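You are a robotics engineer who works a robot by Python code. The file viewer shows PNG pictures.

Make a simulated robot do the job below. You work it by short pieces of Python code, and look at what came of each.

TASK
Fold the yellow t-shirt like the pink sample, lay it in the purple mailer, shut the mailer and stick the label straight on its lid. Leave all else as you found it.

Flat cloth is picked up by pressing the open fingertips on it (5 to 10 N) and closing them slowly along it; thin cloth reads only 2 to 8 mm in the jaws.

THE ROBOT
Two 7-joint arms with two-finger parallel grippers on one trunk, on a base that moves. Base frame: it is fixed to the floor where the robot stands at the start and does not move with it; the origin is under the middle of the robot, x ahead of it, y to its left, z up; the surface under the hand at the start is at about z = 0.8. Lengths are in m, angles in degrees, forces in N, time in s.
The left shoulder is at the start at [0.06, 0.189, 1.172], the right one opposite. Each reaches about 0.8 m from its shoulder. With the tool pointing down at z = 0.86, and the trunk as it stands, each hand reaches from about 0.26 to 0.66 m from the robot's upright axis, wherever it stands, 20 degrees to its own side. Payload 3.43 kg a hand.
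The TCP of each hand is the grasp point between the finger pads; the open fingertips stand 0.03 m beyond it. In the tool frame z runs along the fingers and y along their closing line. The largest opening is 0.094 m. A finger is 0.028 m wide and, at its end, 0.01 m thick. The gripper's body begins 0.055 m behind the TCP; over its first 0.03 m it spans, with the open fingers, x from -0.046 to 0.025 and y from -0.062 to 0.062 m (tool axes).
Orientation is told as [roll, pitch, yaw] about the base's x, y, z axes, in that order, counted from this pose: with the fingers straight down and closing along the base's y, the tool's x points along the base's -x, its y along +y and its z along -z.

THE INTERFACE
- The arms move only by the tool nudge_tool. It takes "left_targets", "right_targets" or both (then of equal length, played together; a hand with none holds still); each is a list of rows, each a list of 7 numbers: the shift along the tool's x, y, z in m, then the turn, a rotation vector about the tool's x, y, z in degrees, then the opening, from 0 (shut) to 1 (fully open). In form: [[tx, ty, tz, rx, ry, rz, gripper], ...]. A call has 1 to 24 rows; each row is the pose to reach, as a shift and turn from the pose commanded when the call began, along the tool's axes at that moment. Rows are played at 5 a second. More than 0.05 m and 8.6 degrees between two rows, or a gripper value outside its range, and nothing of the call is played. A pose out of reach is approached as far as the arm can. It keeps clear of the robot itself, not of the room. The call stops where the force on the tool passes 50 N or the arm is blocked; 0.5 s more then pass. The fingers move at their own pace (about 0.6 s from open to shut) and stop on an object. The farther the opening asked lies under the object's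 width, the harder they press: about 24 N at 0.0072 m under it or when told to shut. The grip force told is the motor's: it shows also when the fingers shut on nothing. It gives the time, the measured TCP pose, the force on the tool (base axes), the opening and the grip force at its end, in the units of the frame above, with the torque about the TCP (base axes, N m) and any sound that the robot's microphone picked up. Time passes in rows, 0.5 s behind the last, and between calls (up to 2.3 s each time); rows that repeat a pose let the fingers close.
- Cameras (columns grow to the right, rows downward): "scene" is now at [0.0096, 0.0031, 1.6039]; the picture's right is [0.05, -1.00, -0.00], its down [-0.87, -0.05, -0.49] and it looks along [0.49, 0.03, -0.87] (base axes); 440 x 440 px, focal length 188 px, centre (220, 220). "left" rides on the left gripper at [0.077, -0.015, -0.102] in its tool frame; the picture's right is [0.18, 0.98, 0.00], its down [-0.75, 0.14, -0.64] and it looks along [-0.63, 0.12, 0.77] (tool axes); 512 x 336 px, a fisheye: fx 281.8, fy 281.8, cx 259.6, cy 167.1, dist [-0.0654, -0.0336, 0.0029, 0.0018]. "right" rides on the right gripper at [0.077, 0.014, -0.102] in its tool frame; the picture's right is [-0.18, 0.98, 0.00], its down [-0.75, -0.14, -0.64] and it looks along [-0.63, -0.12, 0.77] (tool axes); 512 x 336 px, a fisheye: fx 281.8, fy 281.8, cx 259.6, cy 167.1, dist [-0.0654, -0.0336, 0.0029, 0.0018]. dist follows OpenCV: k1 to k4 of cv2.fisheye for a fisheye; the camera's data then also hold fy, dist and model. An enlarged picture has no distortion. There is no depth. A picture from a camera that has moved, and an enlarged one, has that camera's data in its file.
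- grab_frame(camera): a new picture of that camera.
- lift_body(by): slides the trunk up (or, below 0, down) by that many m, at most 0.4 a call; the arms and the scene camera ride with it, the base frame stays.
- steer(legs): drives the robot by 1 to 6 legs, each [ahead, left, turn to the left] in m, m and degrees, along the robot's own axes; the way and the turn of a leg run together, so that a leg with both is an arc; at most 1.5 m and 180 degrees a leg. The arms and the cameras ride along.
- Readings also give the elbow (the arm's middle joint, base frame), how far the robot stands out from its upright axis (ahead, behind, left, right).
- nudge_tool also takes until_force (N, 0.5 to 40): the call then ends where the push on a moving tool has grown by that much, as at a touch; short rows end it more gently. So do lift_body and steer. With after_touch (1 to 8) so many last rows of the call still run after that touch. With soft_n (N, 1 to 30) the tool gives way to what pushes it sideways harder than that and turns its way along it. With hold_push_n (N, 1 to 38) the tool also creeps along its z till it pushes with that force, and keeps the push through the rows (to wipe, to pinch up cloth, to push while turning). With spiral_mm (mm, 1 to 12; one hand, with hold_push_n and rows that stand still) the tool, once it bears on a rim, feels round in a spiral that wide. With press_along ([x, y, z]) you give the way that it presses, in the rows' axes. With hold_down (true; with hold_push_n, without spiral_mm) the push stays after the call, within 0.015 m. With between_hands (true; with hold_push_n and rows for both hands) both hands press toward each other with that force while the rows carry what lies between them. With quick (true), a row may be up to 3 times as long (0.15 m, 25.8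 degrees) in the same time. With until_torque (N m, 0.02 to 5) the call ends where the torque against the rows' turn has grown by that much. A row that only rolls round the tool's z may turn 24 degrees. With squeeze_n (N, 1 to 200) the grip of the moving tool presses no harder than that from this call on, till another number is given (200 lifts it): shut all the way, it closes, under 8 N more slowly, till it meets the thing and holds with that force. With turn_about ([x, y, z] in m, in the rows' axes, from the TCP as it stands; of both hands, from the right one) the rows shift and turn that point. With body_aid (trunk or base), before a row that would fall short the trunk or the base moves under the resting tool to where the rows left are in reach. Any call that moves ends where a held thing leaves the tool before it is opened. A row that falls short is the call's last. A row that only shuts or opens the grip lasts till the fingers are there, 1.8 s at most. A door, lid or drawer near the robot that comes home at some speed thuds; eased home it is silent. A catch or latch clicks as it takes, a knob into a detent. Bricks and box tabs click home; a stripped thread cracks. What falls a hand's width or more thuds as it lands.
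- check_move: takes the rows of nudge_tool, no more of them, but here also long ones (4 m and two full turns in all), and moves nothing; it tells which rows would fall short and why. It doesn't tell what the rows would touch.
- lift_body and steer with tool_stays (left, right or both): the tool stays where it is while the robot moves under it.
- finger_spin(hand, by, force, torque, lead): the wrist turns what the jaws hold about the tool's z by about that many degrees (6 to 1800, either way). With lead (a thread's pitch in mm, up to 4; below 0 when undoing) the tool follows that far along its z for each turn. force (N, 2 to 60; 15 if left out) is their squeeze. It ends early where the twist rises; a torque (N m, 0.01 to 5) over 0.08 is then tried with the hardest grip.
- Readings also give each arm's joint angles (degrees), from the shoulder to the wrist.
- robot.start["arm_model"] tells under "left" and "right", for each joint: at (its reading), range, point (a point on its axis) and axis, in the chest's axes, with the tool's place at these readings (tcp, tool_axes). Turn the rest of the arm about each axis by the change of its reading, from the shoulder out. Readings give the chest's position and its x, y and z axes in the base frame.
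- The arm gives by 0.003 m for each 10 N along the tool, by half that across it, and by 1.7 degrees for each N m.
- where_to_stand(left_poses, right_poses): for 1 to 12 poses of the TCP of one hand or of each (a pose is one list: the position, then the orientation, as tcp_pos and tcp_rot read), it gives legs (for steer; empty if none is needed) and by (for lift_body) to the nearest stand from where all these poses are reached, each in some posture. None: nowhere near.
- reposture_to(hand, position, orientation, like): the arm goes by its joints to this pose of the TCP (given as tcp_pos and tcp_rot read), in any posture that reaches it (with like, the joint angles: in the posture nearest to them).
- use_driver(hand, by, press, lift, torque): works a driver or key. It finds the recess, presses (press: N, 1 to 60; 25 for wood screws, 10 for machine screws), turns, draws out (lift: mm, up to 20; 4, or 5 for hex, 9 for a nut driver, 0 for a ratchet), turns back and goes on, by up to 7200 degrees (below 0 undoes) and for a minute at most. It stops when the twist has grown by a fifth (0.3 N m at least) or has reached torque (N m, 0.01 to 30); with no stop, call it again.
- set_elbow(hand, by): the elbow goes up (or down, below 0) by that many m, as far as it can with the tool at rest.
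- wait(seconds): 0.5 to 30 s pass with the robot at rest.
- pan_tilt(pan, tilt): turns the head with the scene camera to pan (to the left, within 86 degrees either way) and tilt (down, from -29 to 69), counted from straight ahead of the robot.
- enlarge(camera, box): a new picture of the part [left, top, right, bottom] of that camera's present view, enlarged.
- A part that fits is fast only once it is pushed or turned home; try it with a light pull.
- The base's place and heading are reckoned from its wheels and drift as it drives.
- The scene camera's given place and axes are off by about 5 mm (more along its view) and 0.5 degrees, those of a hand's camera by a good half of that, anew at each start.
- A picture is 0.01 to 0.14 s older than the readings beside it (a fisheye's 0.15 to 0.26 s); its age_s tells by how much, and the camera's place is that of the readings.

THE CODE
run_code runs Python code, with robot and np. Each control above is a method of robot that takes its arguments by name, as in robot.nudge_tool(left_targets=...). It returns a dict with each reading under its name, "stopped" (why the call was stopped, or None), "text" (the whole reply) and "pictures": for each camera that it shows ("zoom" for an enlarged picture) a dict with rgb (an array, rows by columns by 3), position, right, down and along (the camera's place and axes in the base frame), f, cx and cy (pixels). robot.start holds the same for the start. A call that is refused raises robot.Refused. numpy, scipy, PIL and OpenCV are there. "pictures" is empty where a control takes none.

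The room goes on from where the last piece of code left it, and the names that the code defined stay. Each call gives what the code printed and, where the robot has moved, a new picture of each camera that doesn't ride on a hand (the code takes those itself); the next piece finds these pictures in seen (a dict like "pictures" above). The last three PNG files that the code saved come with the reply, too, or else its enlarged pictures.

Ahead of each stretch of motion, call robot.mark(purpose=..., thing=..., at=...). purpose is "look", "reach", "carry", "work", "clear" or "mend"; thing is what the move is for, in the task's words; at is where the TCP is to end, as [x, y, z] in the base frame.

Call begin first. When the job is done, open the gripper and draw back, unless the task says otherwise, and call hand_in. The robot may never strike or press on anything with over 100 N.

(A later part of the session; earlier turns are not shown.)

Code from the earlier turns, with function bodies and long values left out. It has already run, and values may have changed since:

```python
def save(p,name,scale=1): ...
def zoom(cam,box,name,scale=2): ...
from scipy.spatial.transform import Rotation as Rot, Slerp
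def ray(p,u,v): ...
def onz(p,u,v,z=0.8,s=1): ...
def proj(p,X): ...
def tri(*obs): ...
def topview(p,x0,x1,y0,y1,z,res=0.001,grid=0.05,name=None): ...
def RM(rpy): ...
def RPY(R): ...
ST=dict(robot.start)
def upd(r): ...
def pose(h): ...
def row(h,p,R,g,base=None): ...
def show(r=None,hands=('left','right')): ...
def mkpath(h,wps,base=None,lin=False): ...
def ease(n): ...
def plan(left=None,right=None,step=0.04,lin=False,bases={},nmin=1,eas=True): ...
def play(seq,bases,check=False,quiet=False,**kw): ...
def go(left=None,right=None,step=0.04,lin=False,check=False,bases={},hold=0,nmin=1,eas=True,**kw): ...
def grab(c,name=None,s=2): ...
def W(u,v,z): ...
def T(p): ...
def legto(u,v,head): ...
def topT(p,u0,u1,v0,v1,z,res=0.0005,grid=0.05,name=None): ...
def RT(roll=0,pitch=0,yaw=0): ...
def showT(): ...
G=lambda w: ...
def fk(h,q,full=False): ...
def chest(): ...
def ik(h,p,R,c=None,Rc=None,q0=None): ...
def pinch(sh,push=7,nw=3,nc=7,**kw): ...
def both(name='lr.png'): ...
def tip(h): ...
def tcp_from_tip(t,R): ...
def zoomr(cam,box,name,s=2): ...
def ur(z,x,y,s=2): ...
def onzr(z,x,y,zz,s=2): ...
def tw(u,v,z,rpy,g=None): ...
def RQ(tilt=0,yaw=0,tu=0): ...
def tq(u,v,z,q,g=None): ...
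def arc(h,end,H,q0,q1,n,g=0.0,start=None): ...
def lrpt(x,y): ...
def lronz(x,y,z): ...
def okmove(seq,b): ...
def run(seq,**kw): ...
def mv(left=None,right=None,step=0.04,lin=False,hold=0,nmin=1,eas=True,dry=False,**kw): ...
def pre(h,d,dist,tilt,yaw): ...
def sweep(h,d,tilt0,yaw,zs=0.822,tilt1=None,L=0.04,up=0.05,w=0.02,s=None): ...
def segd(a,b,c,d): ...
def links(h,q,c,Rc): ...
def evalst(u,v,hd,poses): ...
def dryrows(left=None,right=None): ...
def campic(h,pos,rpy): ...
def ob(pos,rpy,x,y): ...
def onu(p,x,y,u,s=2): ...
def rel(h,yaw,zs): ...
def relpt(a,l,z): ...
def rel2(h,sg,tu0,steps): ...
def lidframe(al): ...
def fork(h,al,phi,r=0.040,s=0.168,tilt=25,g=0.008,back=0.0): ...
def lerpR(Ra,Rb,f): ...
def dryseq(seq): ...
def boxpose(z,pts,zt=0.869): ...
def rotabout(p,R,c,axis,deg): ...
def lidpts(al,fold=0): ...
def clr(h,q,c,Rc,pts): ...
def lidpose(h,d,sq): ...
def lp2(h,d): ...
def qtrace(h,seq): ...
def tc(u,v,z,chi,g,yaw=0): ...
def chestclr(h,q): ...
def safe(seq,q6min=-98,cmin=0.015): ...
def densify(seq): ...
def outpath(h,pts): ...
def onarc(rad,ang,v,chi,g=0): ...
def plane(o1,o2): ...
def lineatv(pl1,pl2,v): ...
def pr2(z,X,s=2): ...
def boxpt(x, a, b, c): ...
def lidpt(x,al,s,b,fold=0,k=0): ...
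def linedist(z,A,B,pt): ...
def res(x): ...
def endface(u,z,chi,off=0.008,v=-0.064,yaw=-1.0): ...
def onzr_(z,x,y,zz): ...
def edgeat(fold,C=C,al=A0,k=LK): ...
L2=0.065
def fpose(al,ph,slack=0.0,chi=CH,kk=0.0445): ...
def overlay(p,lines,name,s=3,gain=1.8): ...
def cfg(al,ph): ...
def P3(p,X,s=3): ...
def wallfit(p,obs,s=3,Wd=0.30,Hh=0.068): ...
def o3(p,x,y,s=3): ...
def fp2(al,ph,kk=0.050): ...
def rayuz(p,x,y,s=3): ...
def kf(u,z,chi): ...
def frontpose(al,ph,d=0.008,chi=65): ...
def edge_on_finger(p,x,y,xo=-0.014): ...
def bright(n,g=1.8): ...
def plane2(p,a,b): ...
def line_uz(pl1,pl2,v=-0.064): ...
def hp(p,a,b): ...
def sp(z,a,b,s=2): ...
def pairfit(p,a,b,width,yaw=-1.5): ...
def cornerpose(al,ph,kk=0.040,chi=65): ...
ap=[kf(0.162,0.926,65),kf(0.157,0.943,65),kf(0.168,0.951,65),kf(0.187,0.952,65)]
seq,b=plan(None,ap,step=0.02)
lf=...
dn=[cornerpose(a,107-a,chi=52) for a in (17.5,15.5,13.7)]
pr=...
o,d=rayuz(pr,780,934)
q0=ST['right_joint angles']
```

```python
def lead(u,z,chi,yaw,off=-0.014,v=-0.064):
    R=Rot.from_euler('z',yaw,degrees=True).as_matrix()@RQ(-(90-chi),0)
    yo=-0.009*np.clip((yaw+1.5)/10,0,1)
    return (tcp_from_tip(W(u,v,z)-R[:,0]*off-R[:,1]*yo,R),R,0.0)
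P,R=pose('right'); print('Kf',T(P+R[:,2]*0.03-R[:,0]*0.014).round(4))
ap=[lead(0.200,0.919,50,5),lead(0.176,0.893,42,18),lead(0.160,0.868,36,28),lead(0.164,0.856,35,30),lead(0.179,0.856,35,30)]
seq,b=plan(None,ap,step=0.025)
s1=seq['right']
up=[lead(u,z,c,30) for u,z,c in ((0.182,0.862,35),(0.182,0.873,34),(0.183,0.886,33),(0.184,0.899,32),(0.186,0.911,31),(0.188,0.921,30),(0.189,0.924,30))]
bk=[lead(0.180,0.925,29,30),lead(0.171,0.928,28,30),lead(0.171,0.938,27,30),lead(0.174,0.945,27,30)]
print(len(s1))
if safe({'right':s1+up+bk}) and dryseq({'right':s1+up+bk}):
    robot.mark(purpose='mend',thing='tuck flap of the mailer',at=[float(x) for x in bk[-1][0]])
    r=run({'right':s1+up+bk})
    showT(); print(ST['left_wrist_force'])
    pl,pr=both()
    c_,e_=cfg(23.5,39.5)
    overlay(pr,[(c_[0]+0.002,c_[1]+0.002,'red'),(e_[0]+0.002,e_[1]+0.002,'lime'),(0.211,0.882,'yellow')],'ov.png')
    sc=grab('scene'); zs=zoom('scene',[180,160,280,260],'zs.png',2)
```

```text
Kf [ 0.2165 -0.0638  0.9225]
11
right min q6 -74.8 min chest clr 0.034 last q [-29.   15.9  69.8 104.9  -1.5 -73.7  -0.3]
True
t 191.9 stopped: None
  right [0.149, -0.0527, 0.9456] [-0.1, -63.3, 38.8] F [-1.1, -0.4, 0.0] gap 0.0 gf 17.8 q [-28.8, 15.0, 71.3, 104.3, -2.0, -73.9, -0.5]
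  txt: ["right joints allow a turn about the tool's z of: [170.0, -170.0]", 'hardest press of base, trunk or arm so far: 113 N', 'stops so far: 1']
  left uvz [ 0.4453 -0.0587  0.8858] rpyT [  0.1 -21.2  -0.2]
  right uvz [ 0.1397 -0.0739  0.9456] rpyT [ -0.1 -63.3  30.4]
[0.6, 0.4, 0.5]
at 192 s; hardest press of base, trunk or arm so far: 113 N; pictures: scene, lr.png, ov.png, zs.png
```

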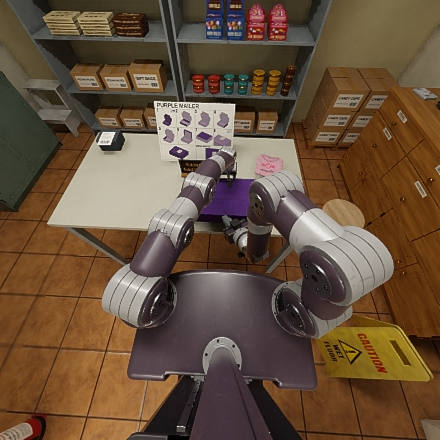

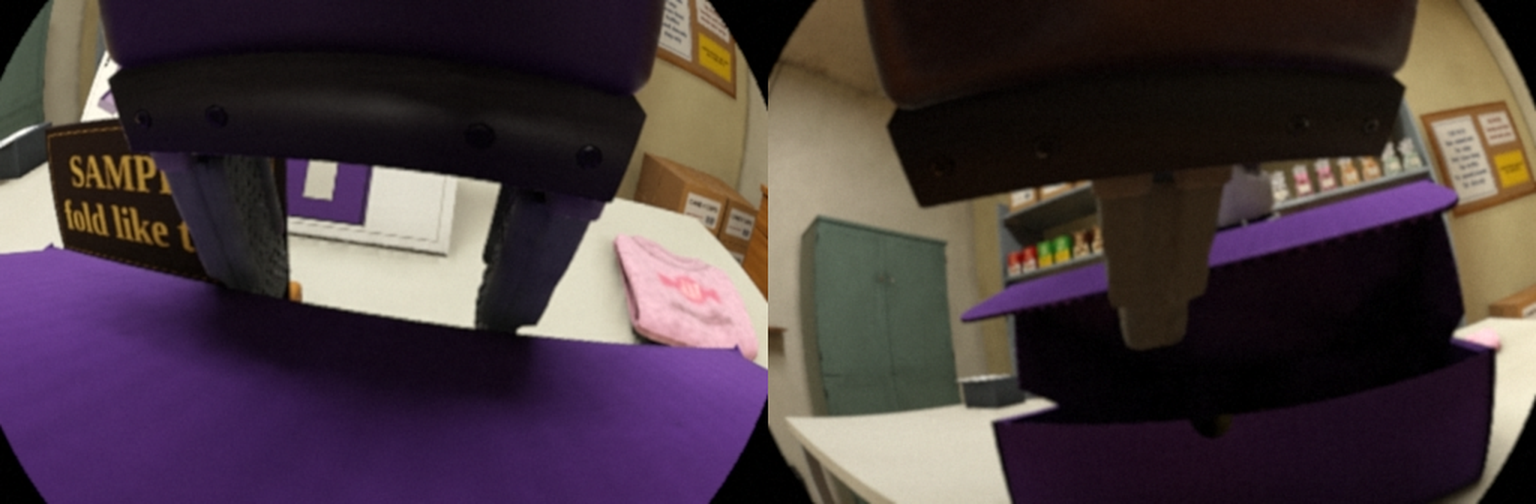

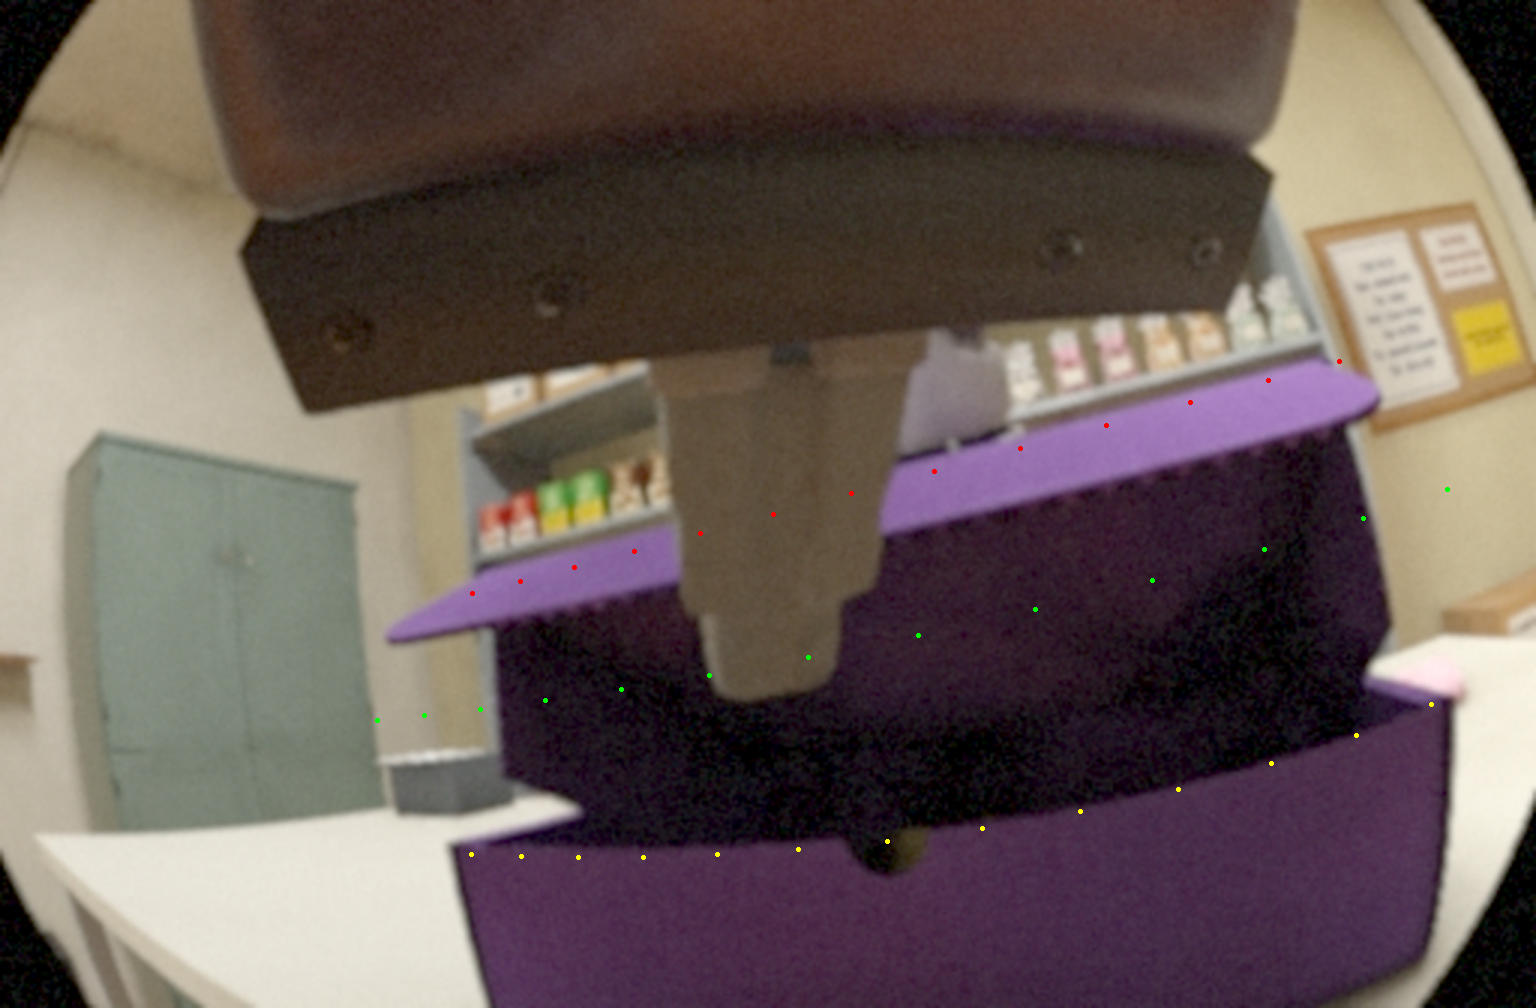

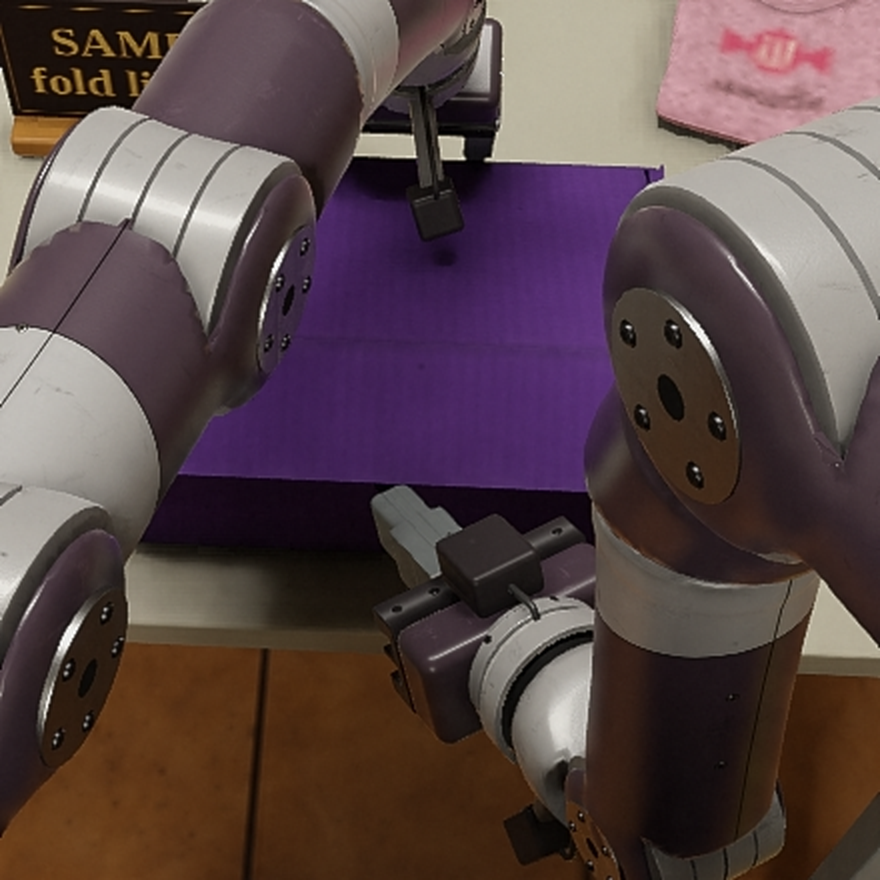

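```python
ed=line_uz(hp(pr,(500,623),(1300,433)),sp(zs,(200,475),(570,490)))
cr=line_uz(hp(pr,(500,566),(1300,364)),sp(zs,(290,338),(590,349)))
wt=line_uz(hp(pr,(470,848),(1420,706)),sp(zs,(190,475),(580,490)))
print('edge',ed,'crease',cr, 'len',np.linalg.norm(cr-ed))
X,e=tri(o3(pr,778,697),(zs,385,513,2)); print('?',T(X).round(4),e)
P,R=pose('right'); cs=np.array([P+R[:,2]*0.03+R[:,0]*a+R[:,1]*b for a in (-0.014,0.014) for b in (-0.01,0.01)])
print(T(cs[0]).round(4),T(cs[2]).round(4)); print((proj(zs,cs)*2).round(0),P3(pr,cs).round(0))
print('wall',pairfit(pr,(449,846),(1453,699),0.295))
print('lid corners',pairfit(pr,(474,571),(1326,358),0.271))
zf=zoom('scene',[212,205,242,235],'zf.png',2)
```

```text
edge [0.166  0.9456] crease [0.2274 0.9728] len 0.06715504448662064
? [ 0.1643 -0.0618  0.921 ] [0.0015, 0.0015]
[ 0.1733 -0.0658  0.9446] [ 0.1625 -0.0722  0.9196]
[[398. 471.]
 [360. 488.]
 [409. 517.]
 [373. 534.]] [[788. 572.]
 [685. 587.]
 [821. 700.]
 [707. 719.]]
wall (array([ 0.2111, -0.0612,  0.8827]), array([0.0083, 0.2949, 0.0027]))
lid corners (array([ 0.2314, -0.0625,  0.974 ]), array([0.0056, 0.2708, 0.0061]))
at 192 s; hardest press of base, trunk or arm so far: 113 N; pictures: zf.png
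```

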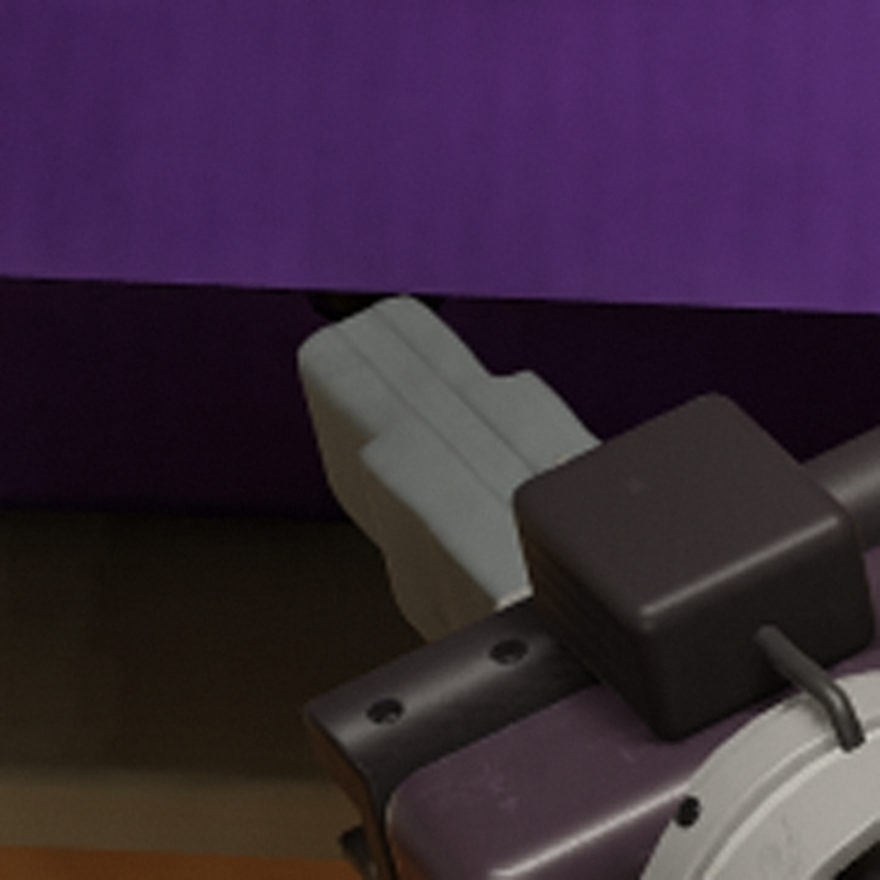

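```python
bk=[lead(0.1675,0.947,27,30),lead(0.1675,0.956,27,30),lead(0.175,0.963,27,30)]
if safe({'right':bk}):
    robot.mark(purpose='work',thing='tuck flap of the mailer',at=[float(x) for x in bk[-1][0]])
    r=run({'right':bk})
    showT()
    pl,pr=both()
    c_,e_=cfg(25,25)
    overlay(pr,[(c_[0]+0.002,c_[1]+0.002,'red'),(e_[0]+0.002,e_[1]+0.002,'lime'),(0.211,0.882,'yellow')],'ov.png')
    sc=grab('scene'); zs=zoom('scene',[180,160,280,260],'zs.png',2)
```

```text
right min q6 -73.8 min chest clr 0.031 last q [-28.7  11.3  69.  107.7  -1.8 -71.   -0.3]
t 193.7 stopped: None
  right [0.1511, -0.0496, 0.9641] [0.5, -62.8, 37.8] F [0.6, 0.0, -0.3] gap 0.0 gf 18.0 q [-29.6, 11.2, 68.8, 107.9, -0.9, -70.8, 0.0]
  txt: ["right joints allow a turn about the tool's z of: [170.0, -170.0]", 'hardest press of base, trunk or arm so far: 113 N', 'stops so far: 1']
  left uvz [ 0.4451 -0.0587  0.8855] rpyT [  0.1 -21.1  -0.3]
  right uvz [ 0.1422 -0.0711  0.9641] rpyT [  0.5 -62.8  29.4]
at 194 s; hardest press of base, trunk or arm so far: 113 N; pictures: scene, lr.png, ov.png, zs.png
```

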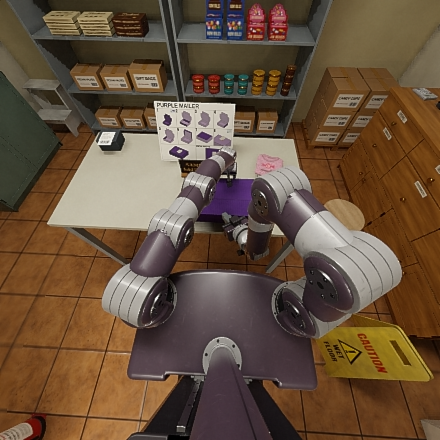

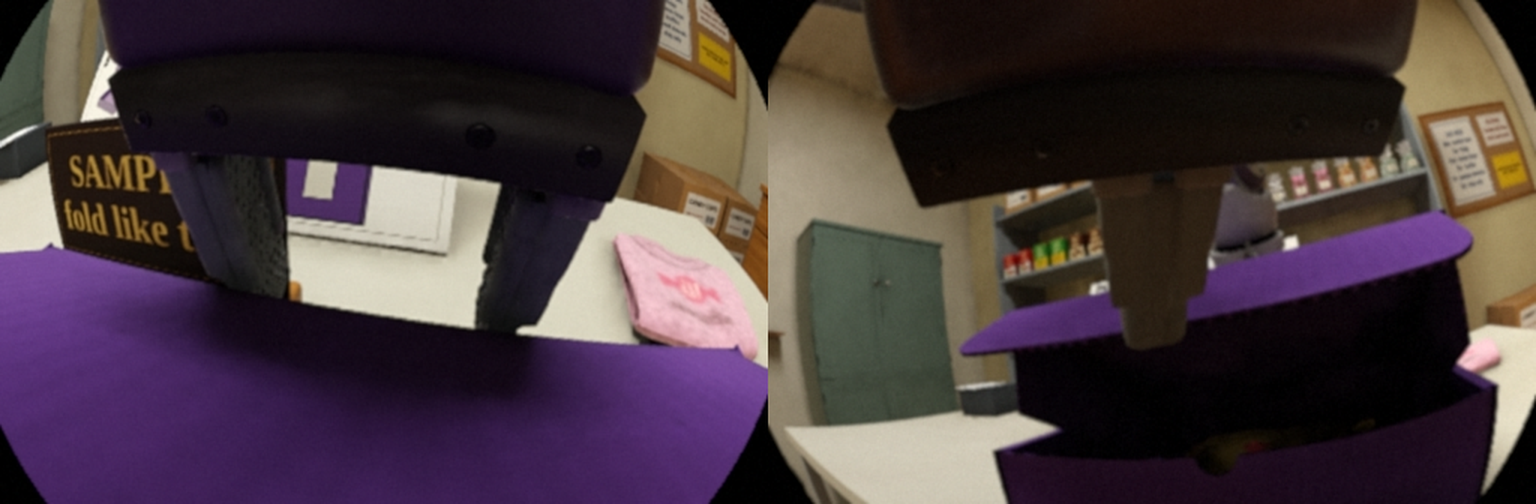

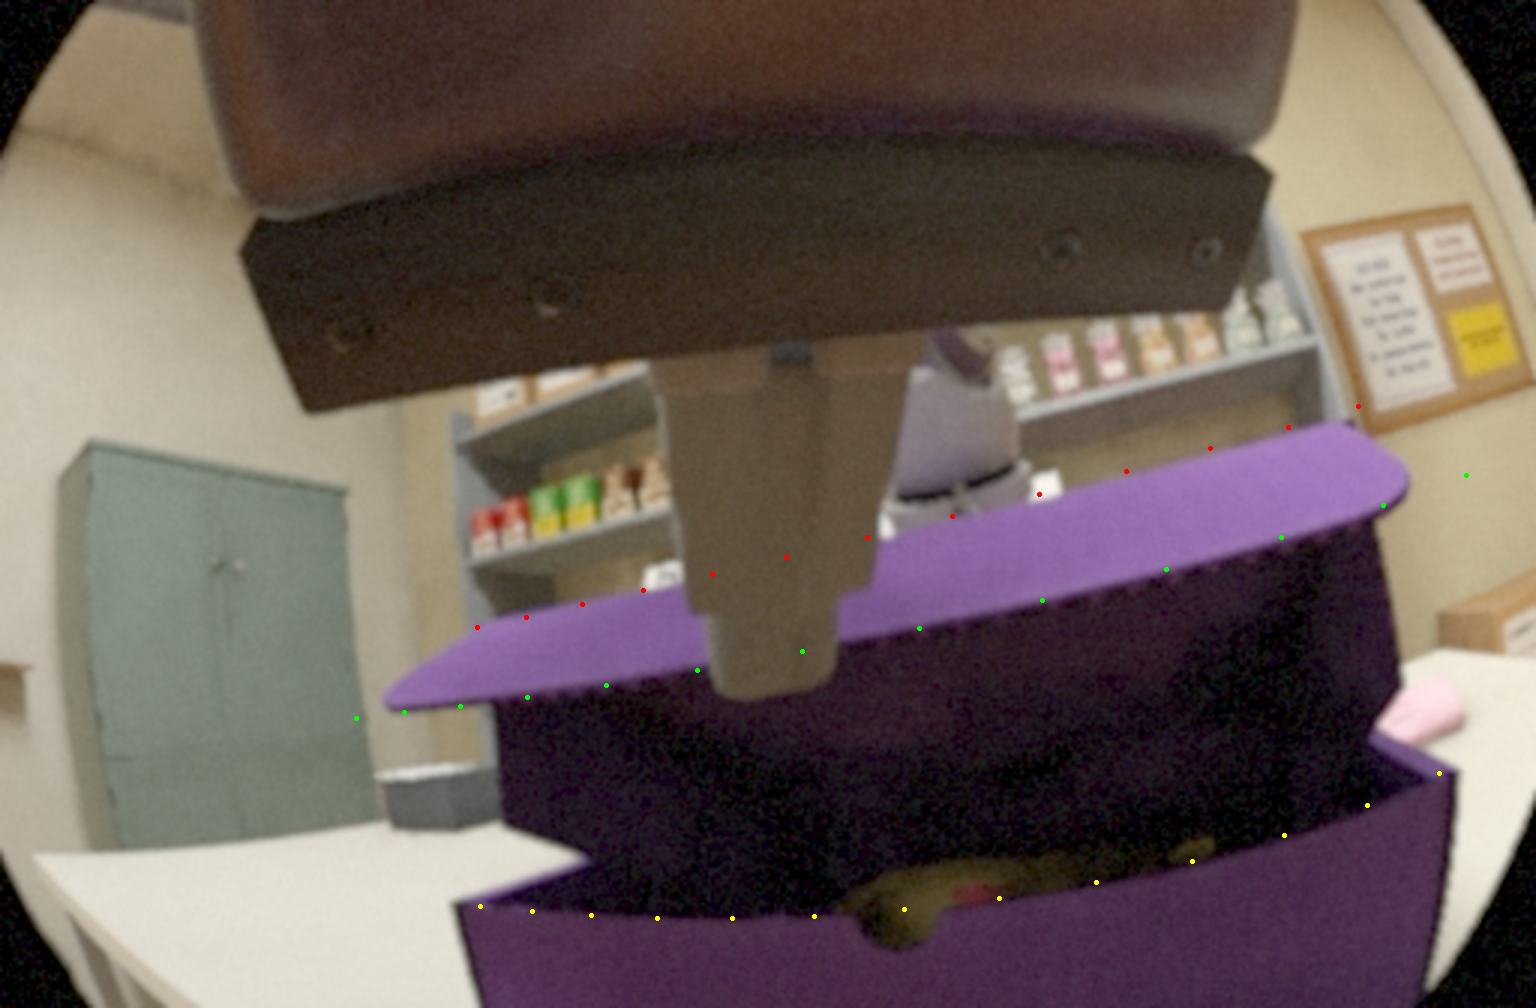

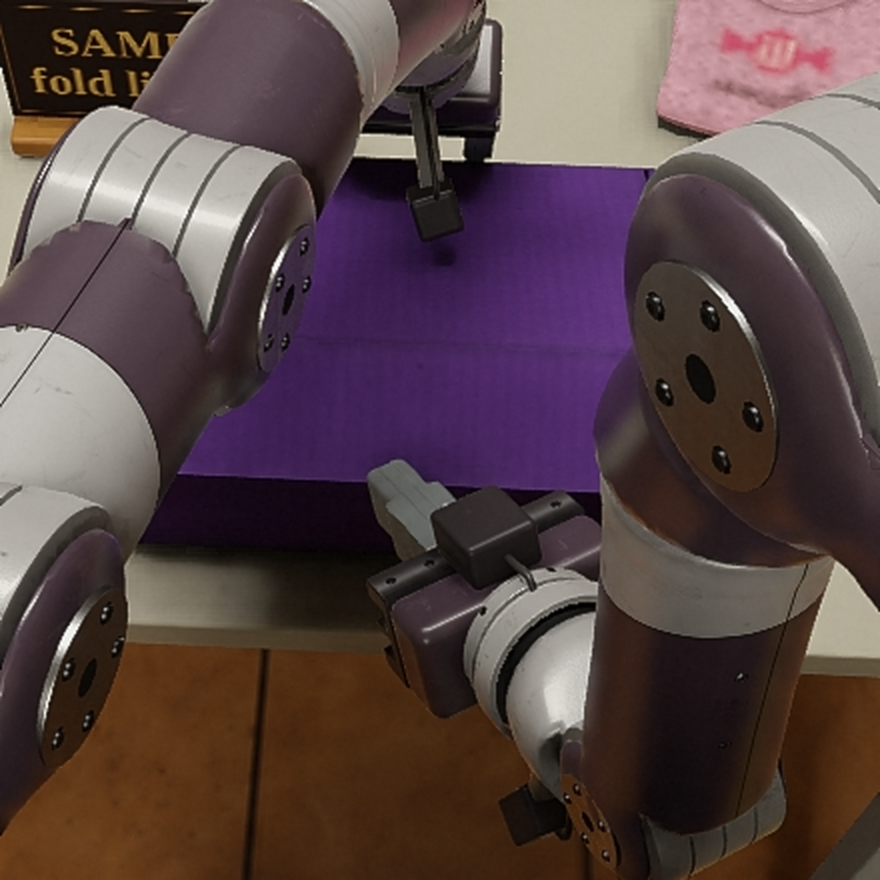

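```python
HH=np.array([0.4312,0.880])
def pA(al,ph,chi=27,off=0.0055): c_,e_=cfg(al,ph); return lead(e_[0],e_[1],chi,30,off=off)
def pB(al,ph,chi,kk=0.0455): c_,e_=cfg(al,ph); K=c_+(e_-c_)*kk/L2; return lead(K[0],K[1],chi,30)
print('now',T(pose('right')[0]).round(4))
A_=[pA(a,p) for a,p in ((24.7,25),(24.7,33),(24.5,42),(24.2,51),(23.8,59),(23.4,66))]
B_=[pB(a,p,c) for a,p,c in ((23,73,29),(22.3,80,33),(21.3,85,37),(19.8,87,41))]
D_=[pB(a,107-a,c) for a,c in ((18,44),(16,47),(14.3,49))]
for s_ in A_+B_+D_: print(T(s_[0]).round(4))
if safe({'right':A_+B_+D_}) and dryseq({'right':A_+B_+D_}):
    robot.mark(purpose='work',thing='tuck flap of the mailer',at=[float(x) for x in B_[-1][0]])
    r=run({'right':A_+B_},until_force=14)
    showT(); print(ST['left_wrist_force'])
    pl,pr=both()
    c_,e_=cfg(19.8,87)
    overlay(pr,[(c_[0]+0.002,c_[1]+0.002,'red'),(e_[0]+0.002,e_[1]+0.002,'lime'),(0.212,0.882,'yellow')],'ov.png')
    sc=grab('scene'); zs=zoom('scene',[180,160,280,260],'zs.png',2)
```

```text
now [ 0.1422 -0.0711  0.9641]
[ 0.1478 -0.0683  0.9626]
[ 0.1522 -0.0683  0.9546]
[ 0.1581 -0.0683  0.9458]
[ 0.1651 -0.0683  0.9378]
[ 0.1719 -0.0683  0.9312]
[ 0.1783 -0.0683  0.9261]
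[ 0.1832 -0.0727  0.9244]
[ 0.1878 -0.0726  0.9229]
[ 0.1906 -0.0724  0.9211]
[ 0.1907 -0.0721  0.9179]
[ 0.1905 -0.0719  0.913 ]
[ 0.1904 -0.0716  0.9073]
[ 0.1904 -0.0713  0.9021]
right min q6 -70.3 min chest clr 0.044 last q [-24.7  23.   56.2  95.8  -6.7 -36.1   0.9]
True
t 197.2 stopped: None
  right [0.198, -0.0437, 0.918] [-0.7, -49.2, 39.1] F [-4.5, -0.4, 1.1] gap 0.0 gf 17.3 q [-24.5, 20.5, 60.1, 97.9, -6.1, -47.8, -0.5]
  txt: ["right joints allow a turn about the tool's z of: [170.0, -170.0]", 'hardest press of base, trunk or arm so far: 113 N', 'stops so far: 1']
  left uvz [ 0.4456 -0.0588  0.8865] rpyT [  0.  -21.3  -0. ]
  right uvz [ 0.1895 -0.0722  0.918 ] rpyT [ -0.7 -49.2  30.7]
[3.4, -0.2, 1.7]
at 197 s; hardest press of base, trunk or arm so far: 113 N; pictures: scene, lr.png, ov.png, zs.png
```

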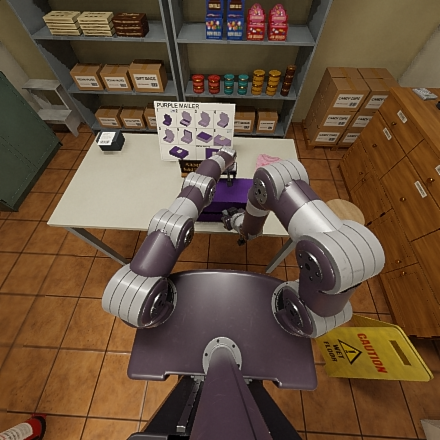

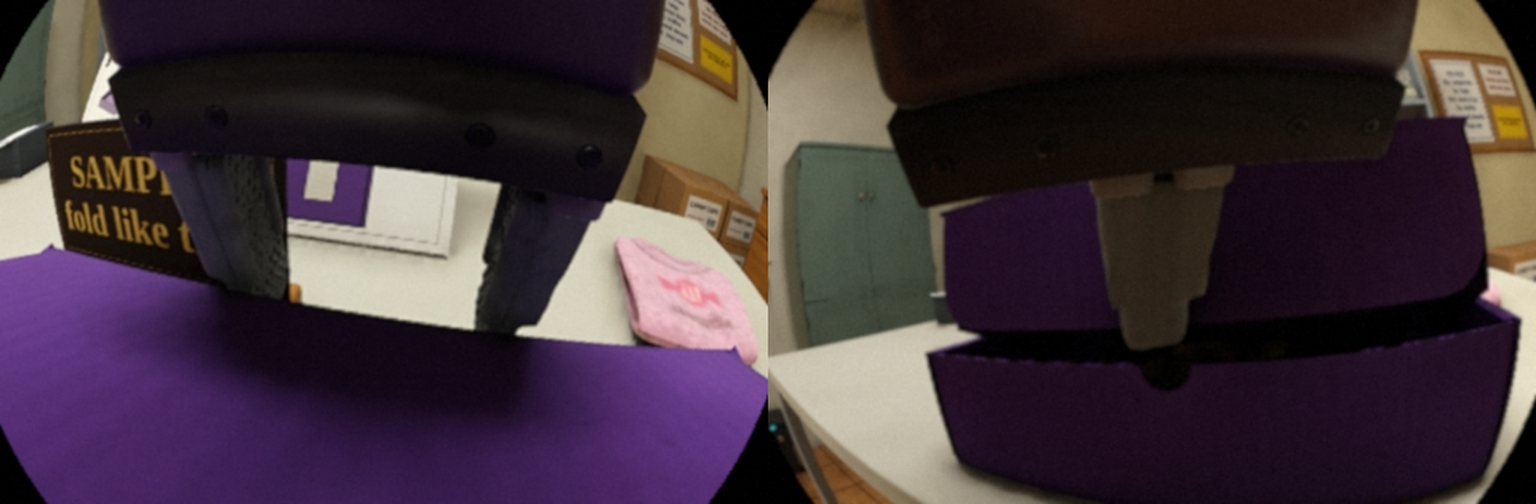

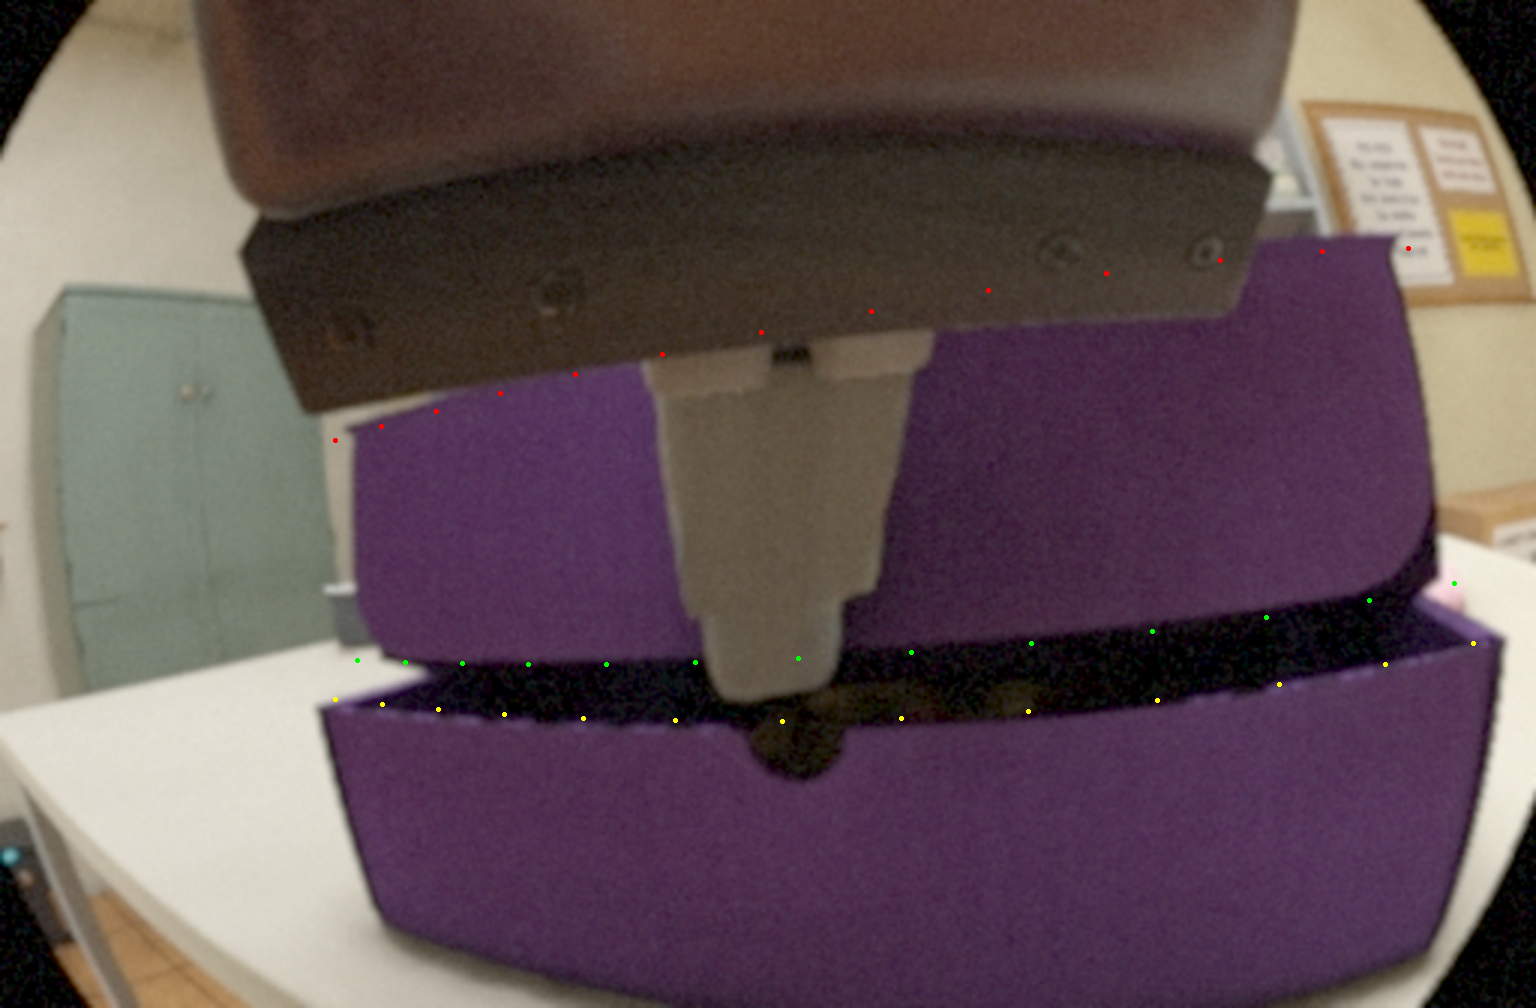

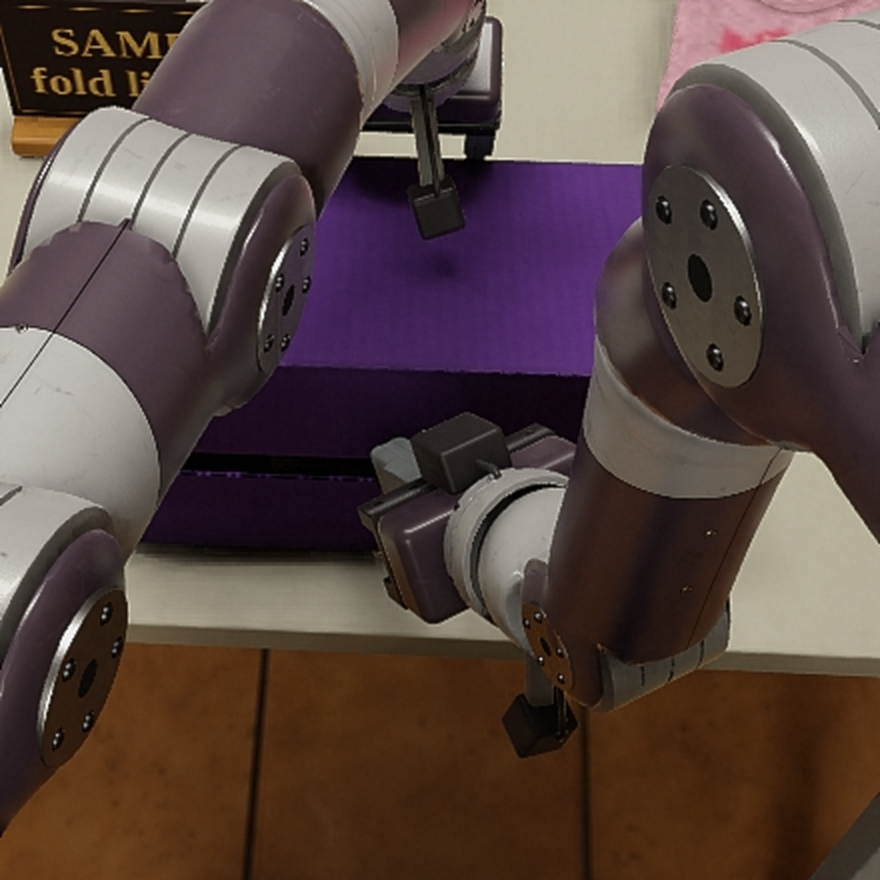

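```python
ed=line_uz(hp(pr,(450,659),(1330,596)),sp(zs,(200,453),(365,459)))
wt=line_uz(hp(pr,(450,717),(1330,683)),sp(zs,(190,471),(365,477)))
cr=line_uz(hp(pr,(350,427),(1395,237)),sp(zs,(280,365),(585,377)))
print('edge',ed,'wall',wt,'crease',cr)
H_=wt+[0.2205,0.0]
print('edge-wall',ed-wt,'radius edge',np.linalg.norm(ed-H_),'crease',np.linalg.norm(cr-H_))
d=cr-ed; print('phi',np.degrees(np.arctan2(d[1],d[0])),'alpha',np.degrees(np.arctan2((cr-H_)[1],-(cr-H_)[0])))
```

```text
edge [0.2087 0.8962] wall [0.2064 0.8823] crease [0.222  0.9576]
edge-wall [0.0023 0.0139] radius edge 0.21864228776702826 crease 0.21829819055594576
phi 77.7778484036006 alpha 20.178195307227814
at 197 s; hardest press of base, trunk or arm so far: 113 N; pictures: none, as the robot has not moved
```

```python
HH=np.array([0.4372,0.880])
D_=[pB(a,107-a,c) for a,c in ((19.8,43),(18.4,47),(16.9,51),(15.4,54),(14.0,57))]
for s_ in D_: print(T(s_[0]).round(4))
if safe({'right':D_}) and dryseq({'right':D_}):
    robot.mark(purpose='work',thing='tuck flap of the mailer',at=[float(x) for x in D_[-1][0]])
    r=run({'right':D_},until_force=12)
    showT(); print(ST['left_wrist_force'])
    pl,pr=both()
    overlay(pr,[],'ov.png')
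    sc=grab('scene'); zs=zoom('scene',[180,160,280,260],'zs.png',2)
```

```text
[ 0.1972 -0.072   0.919 ]
[ 0.1972 -0.0716  0.916 ]
[ 0.1975 -0.0711  0.9127]
[ 0.1978 -0.0707  0.9087]
[ 0.1983 -0.0702  0.9051]
right min q6 -43.0 min chest clr 0.119 last q [-24.7  24.   50.5  94.4  -8.7 -22.    3.1]
True
t 198.8 stopped: None
  right [0.2065, -0.0411, 0.9061] [0.1, -32.6, 38.3] F [-4.0, 0.1, 0.2] gap 0.0 gf 17.3 q [-24.8, 23.6, 50.3, 94.9, -8.6, -21.6, 3.1]
  txt: ["right joints allow a turn about the tool's z of: [170.0, -220.0]", 'hardest press of base, trunk or arm so far: 113 N', 'stops so far: 1']
  left uvz [ 0.4458 -0.0589  0.8866] rpyT [  0.  -21.3  -0. ]
  right uvz [ 0.1983 -0.0708  0.9061] rpyT [  0.1 -32.6  29.9]
[2.9, 0.0, 1.7]
at 199 s; hardest press of base, trunk or arm so far: 113 N; pictures: scene, lr.png, ov.png, zs.png
```

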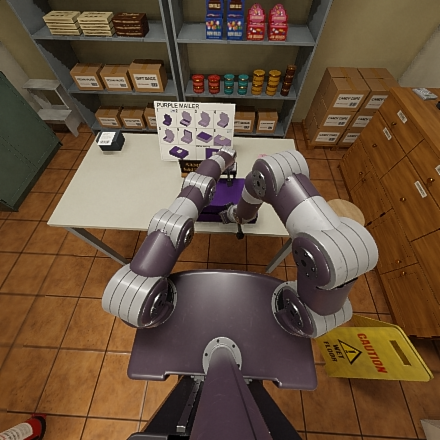

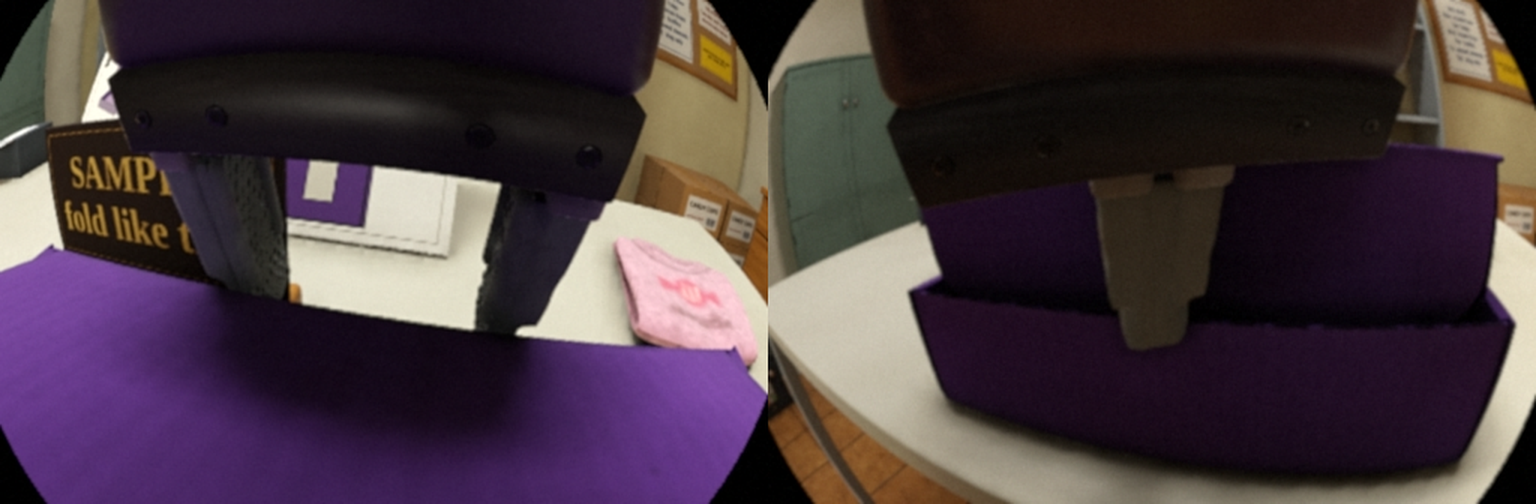

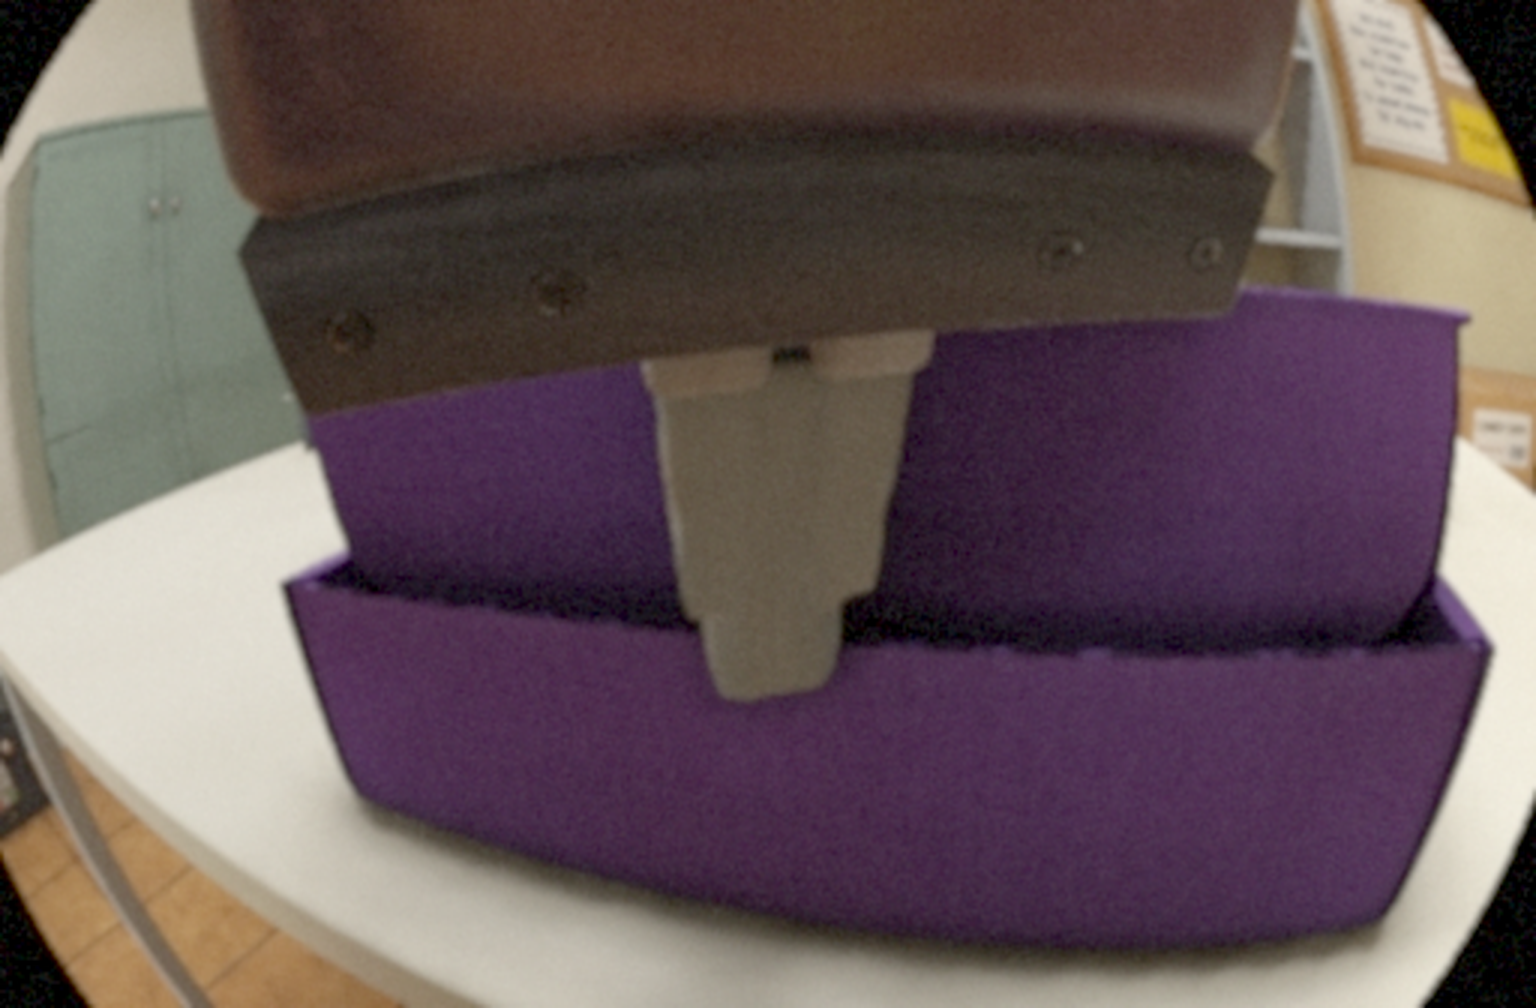

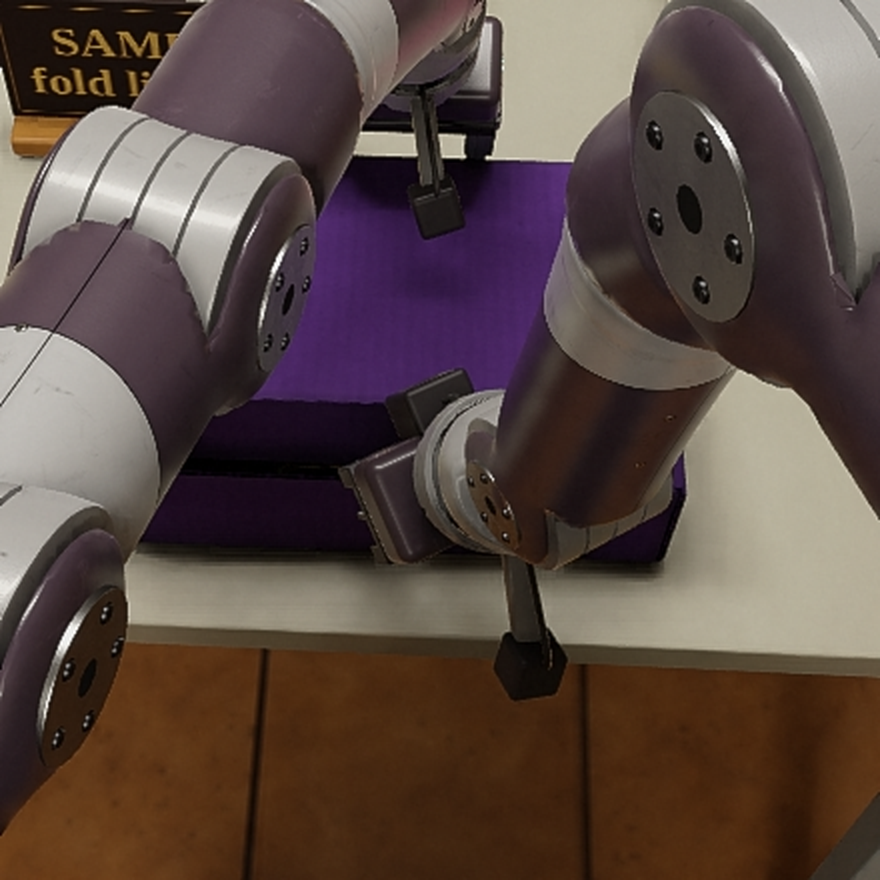

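```python
za=zoomr('right',[10,70,230,250],'za.png',2); bright('za.png',2.2)
zf=zoom('scene',[196,200,226,230],'zf.png',2); bright('zf.png',2.2)
wt=line_uz(hp(pr,(330,583),(1400,648)),sp(zs,(190,472),(345,478)))
cr=line_uz(hp(pr,(1245,286),(1470,316)),sp(zs,(240,399),(385,405)))
print(wt,cr,cr-wt)
print('wall',pairfit(pr,(282,583),(1493,645),0.295))
o,d=rayuz(pr,1470,316); print('lid corner',(o+d*(-0.0615-0.1355-o[1])/d[1]).round(4))
o,d=rayuz(pr,1493,645); print('wall corner',(o+d*(-0.0615-0.1475-o[1])/d[1]).round(4))
```

```text
[0.2013 0.8892] [0.2107 0.9438] [0.0094 0.0546]
wall (array([ 0.2127, -0.064 ,  0.8815]), array([ 0.0052,  0.2949, -0.0046]))
lid corner [ 0.2165 -0.197   0.9419]
wall corner [ 0.2068 -0.209   0.8856]
at 199 s; hardest press of base, trunk or arm so far: 113 N; pictures: za.png, zf.png
```

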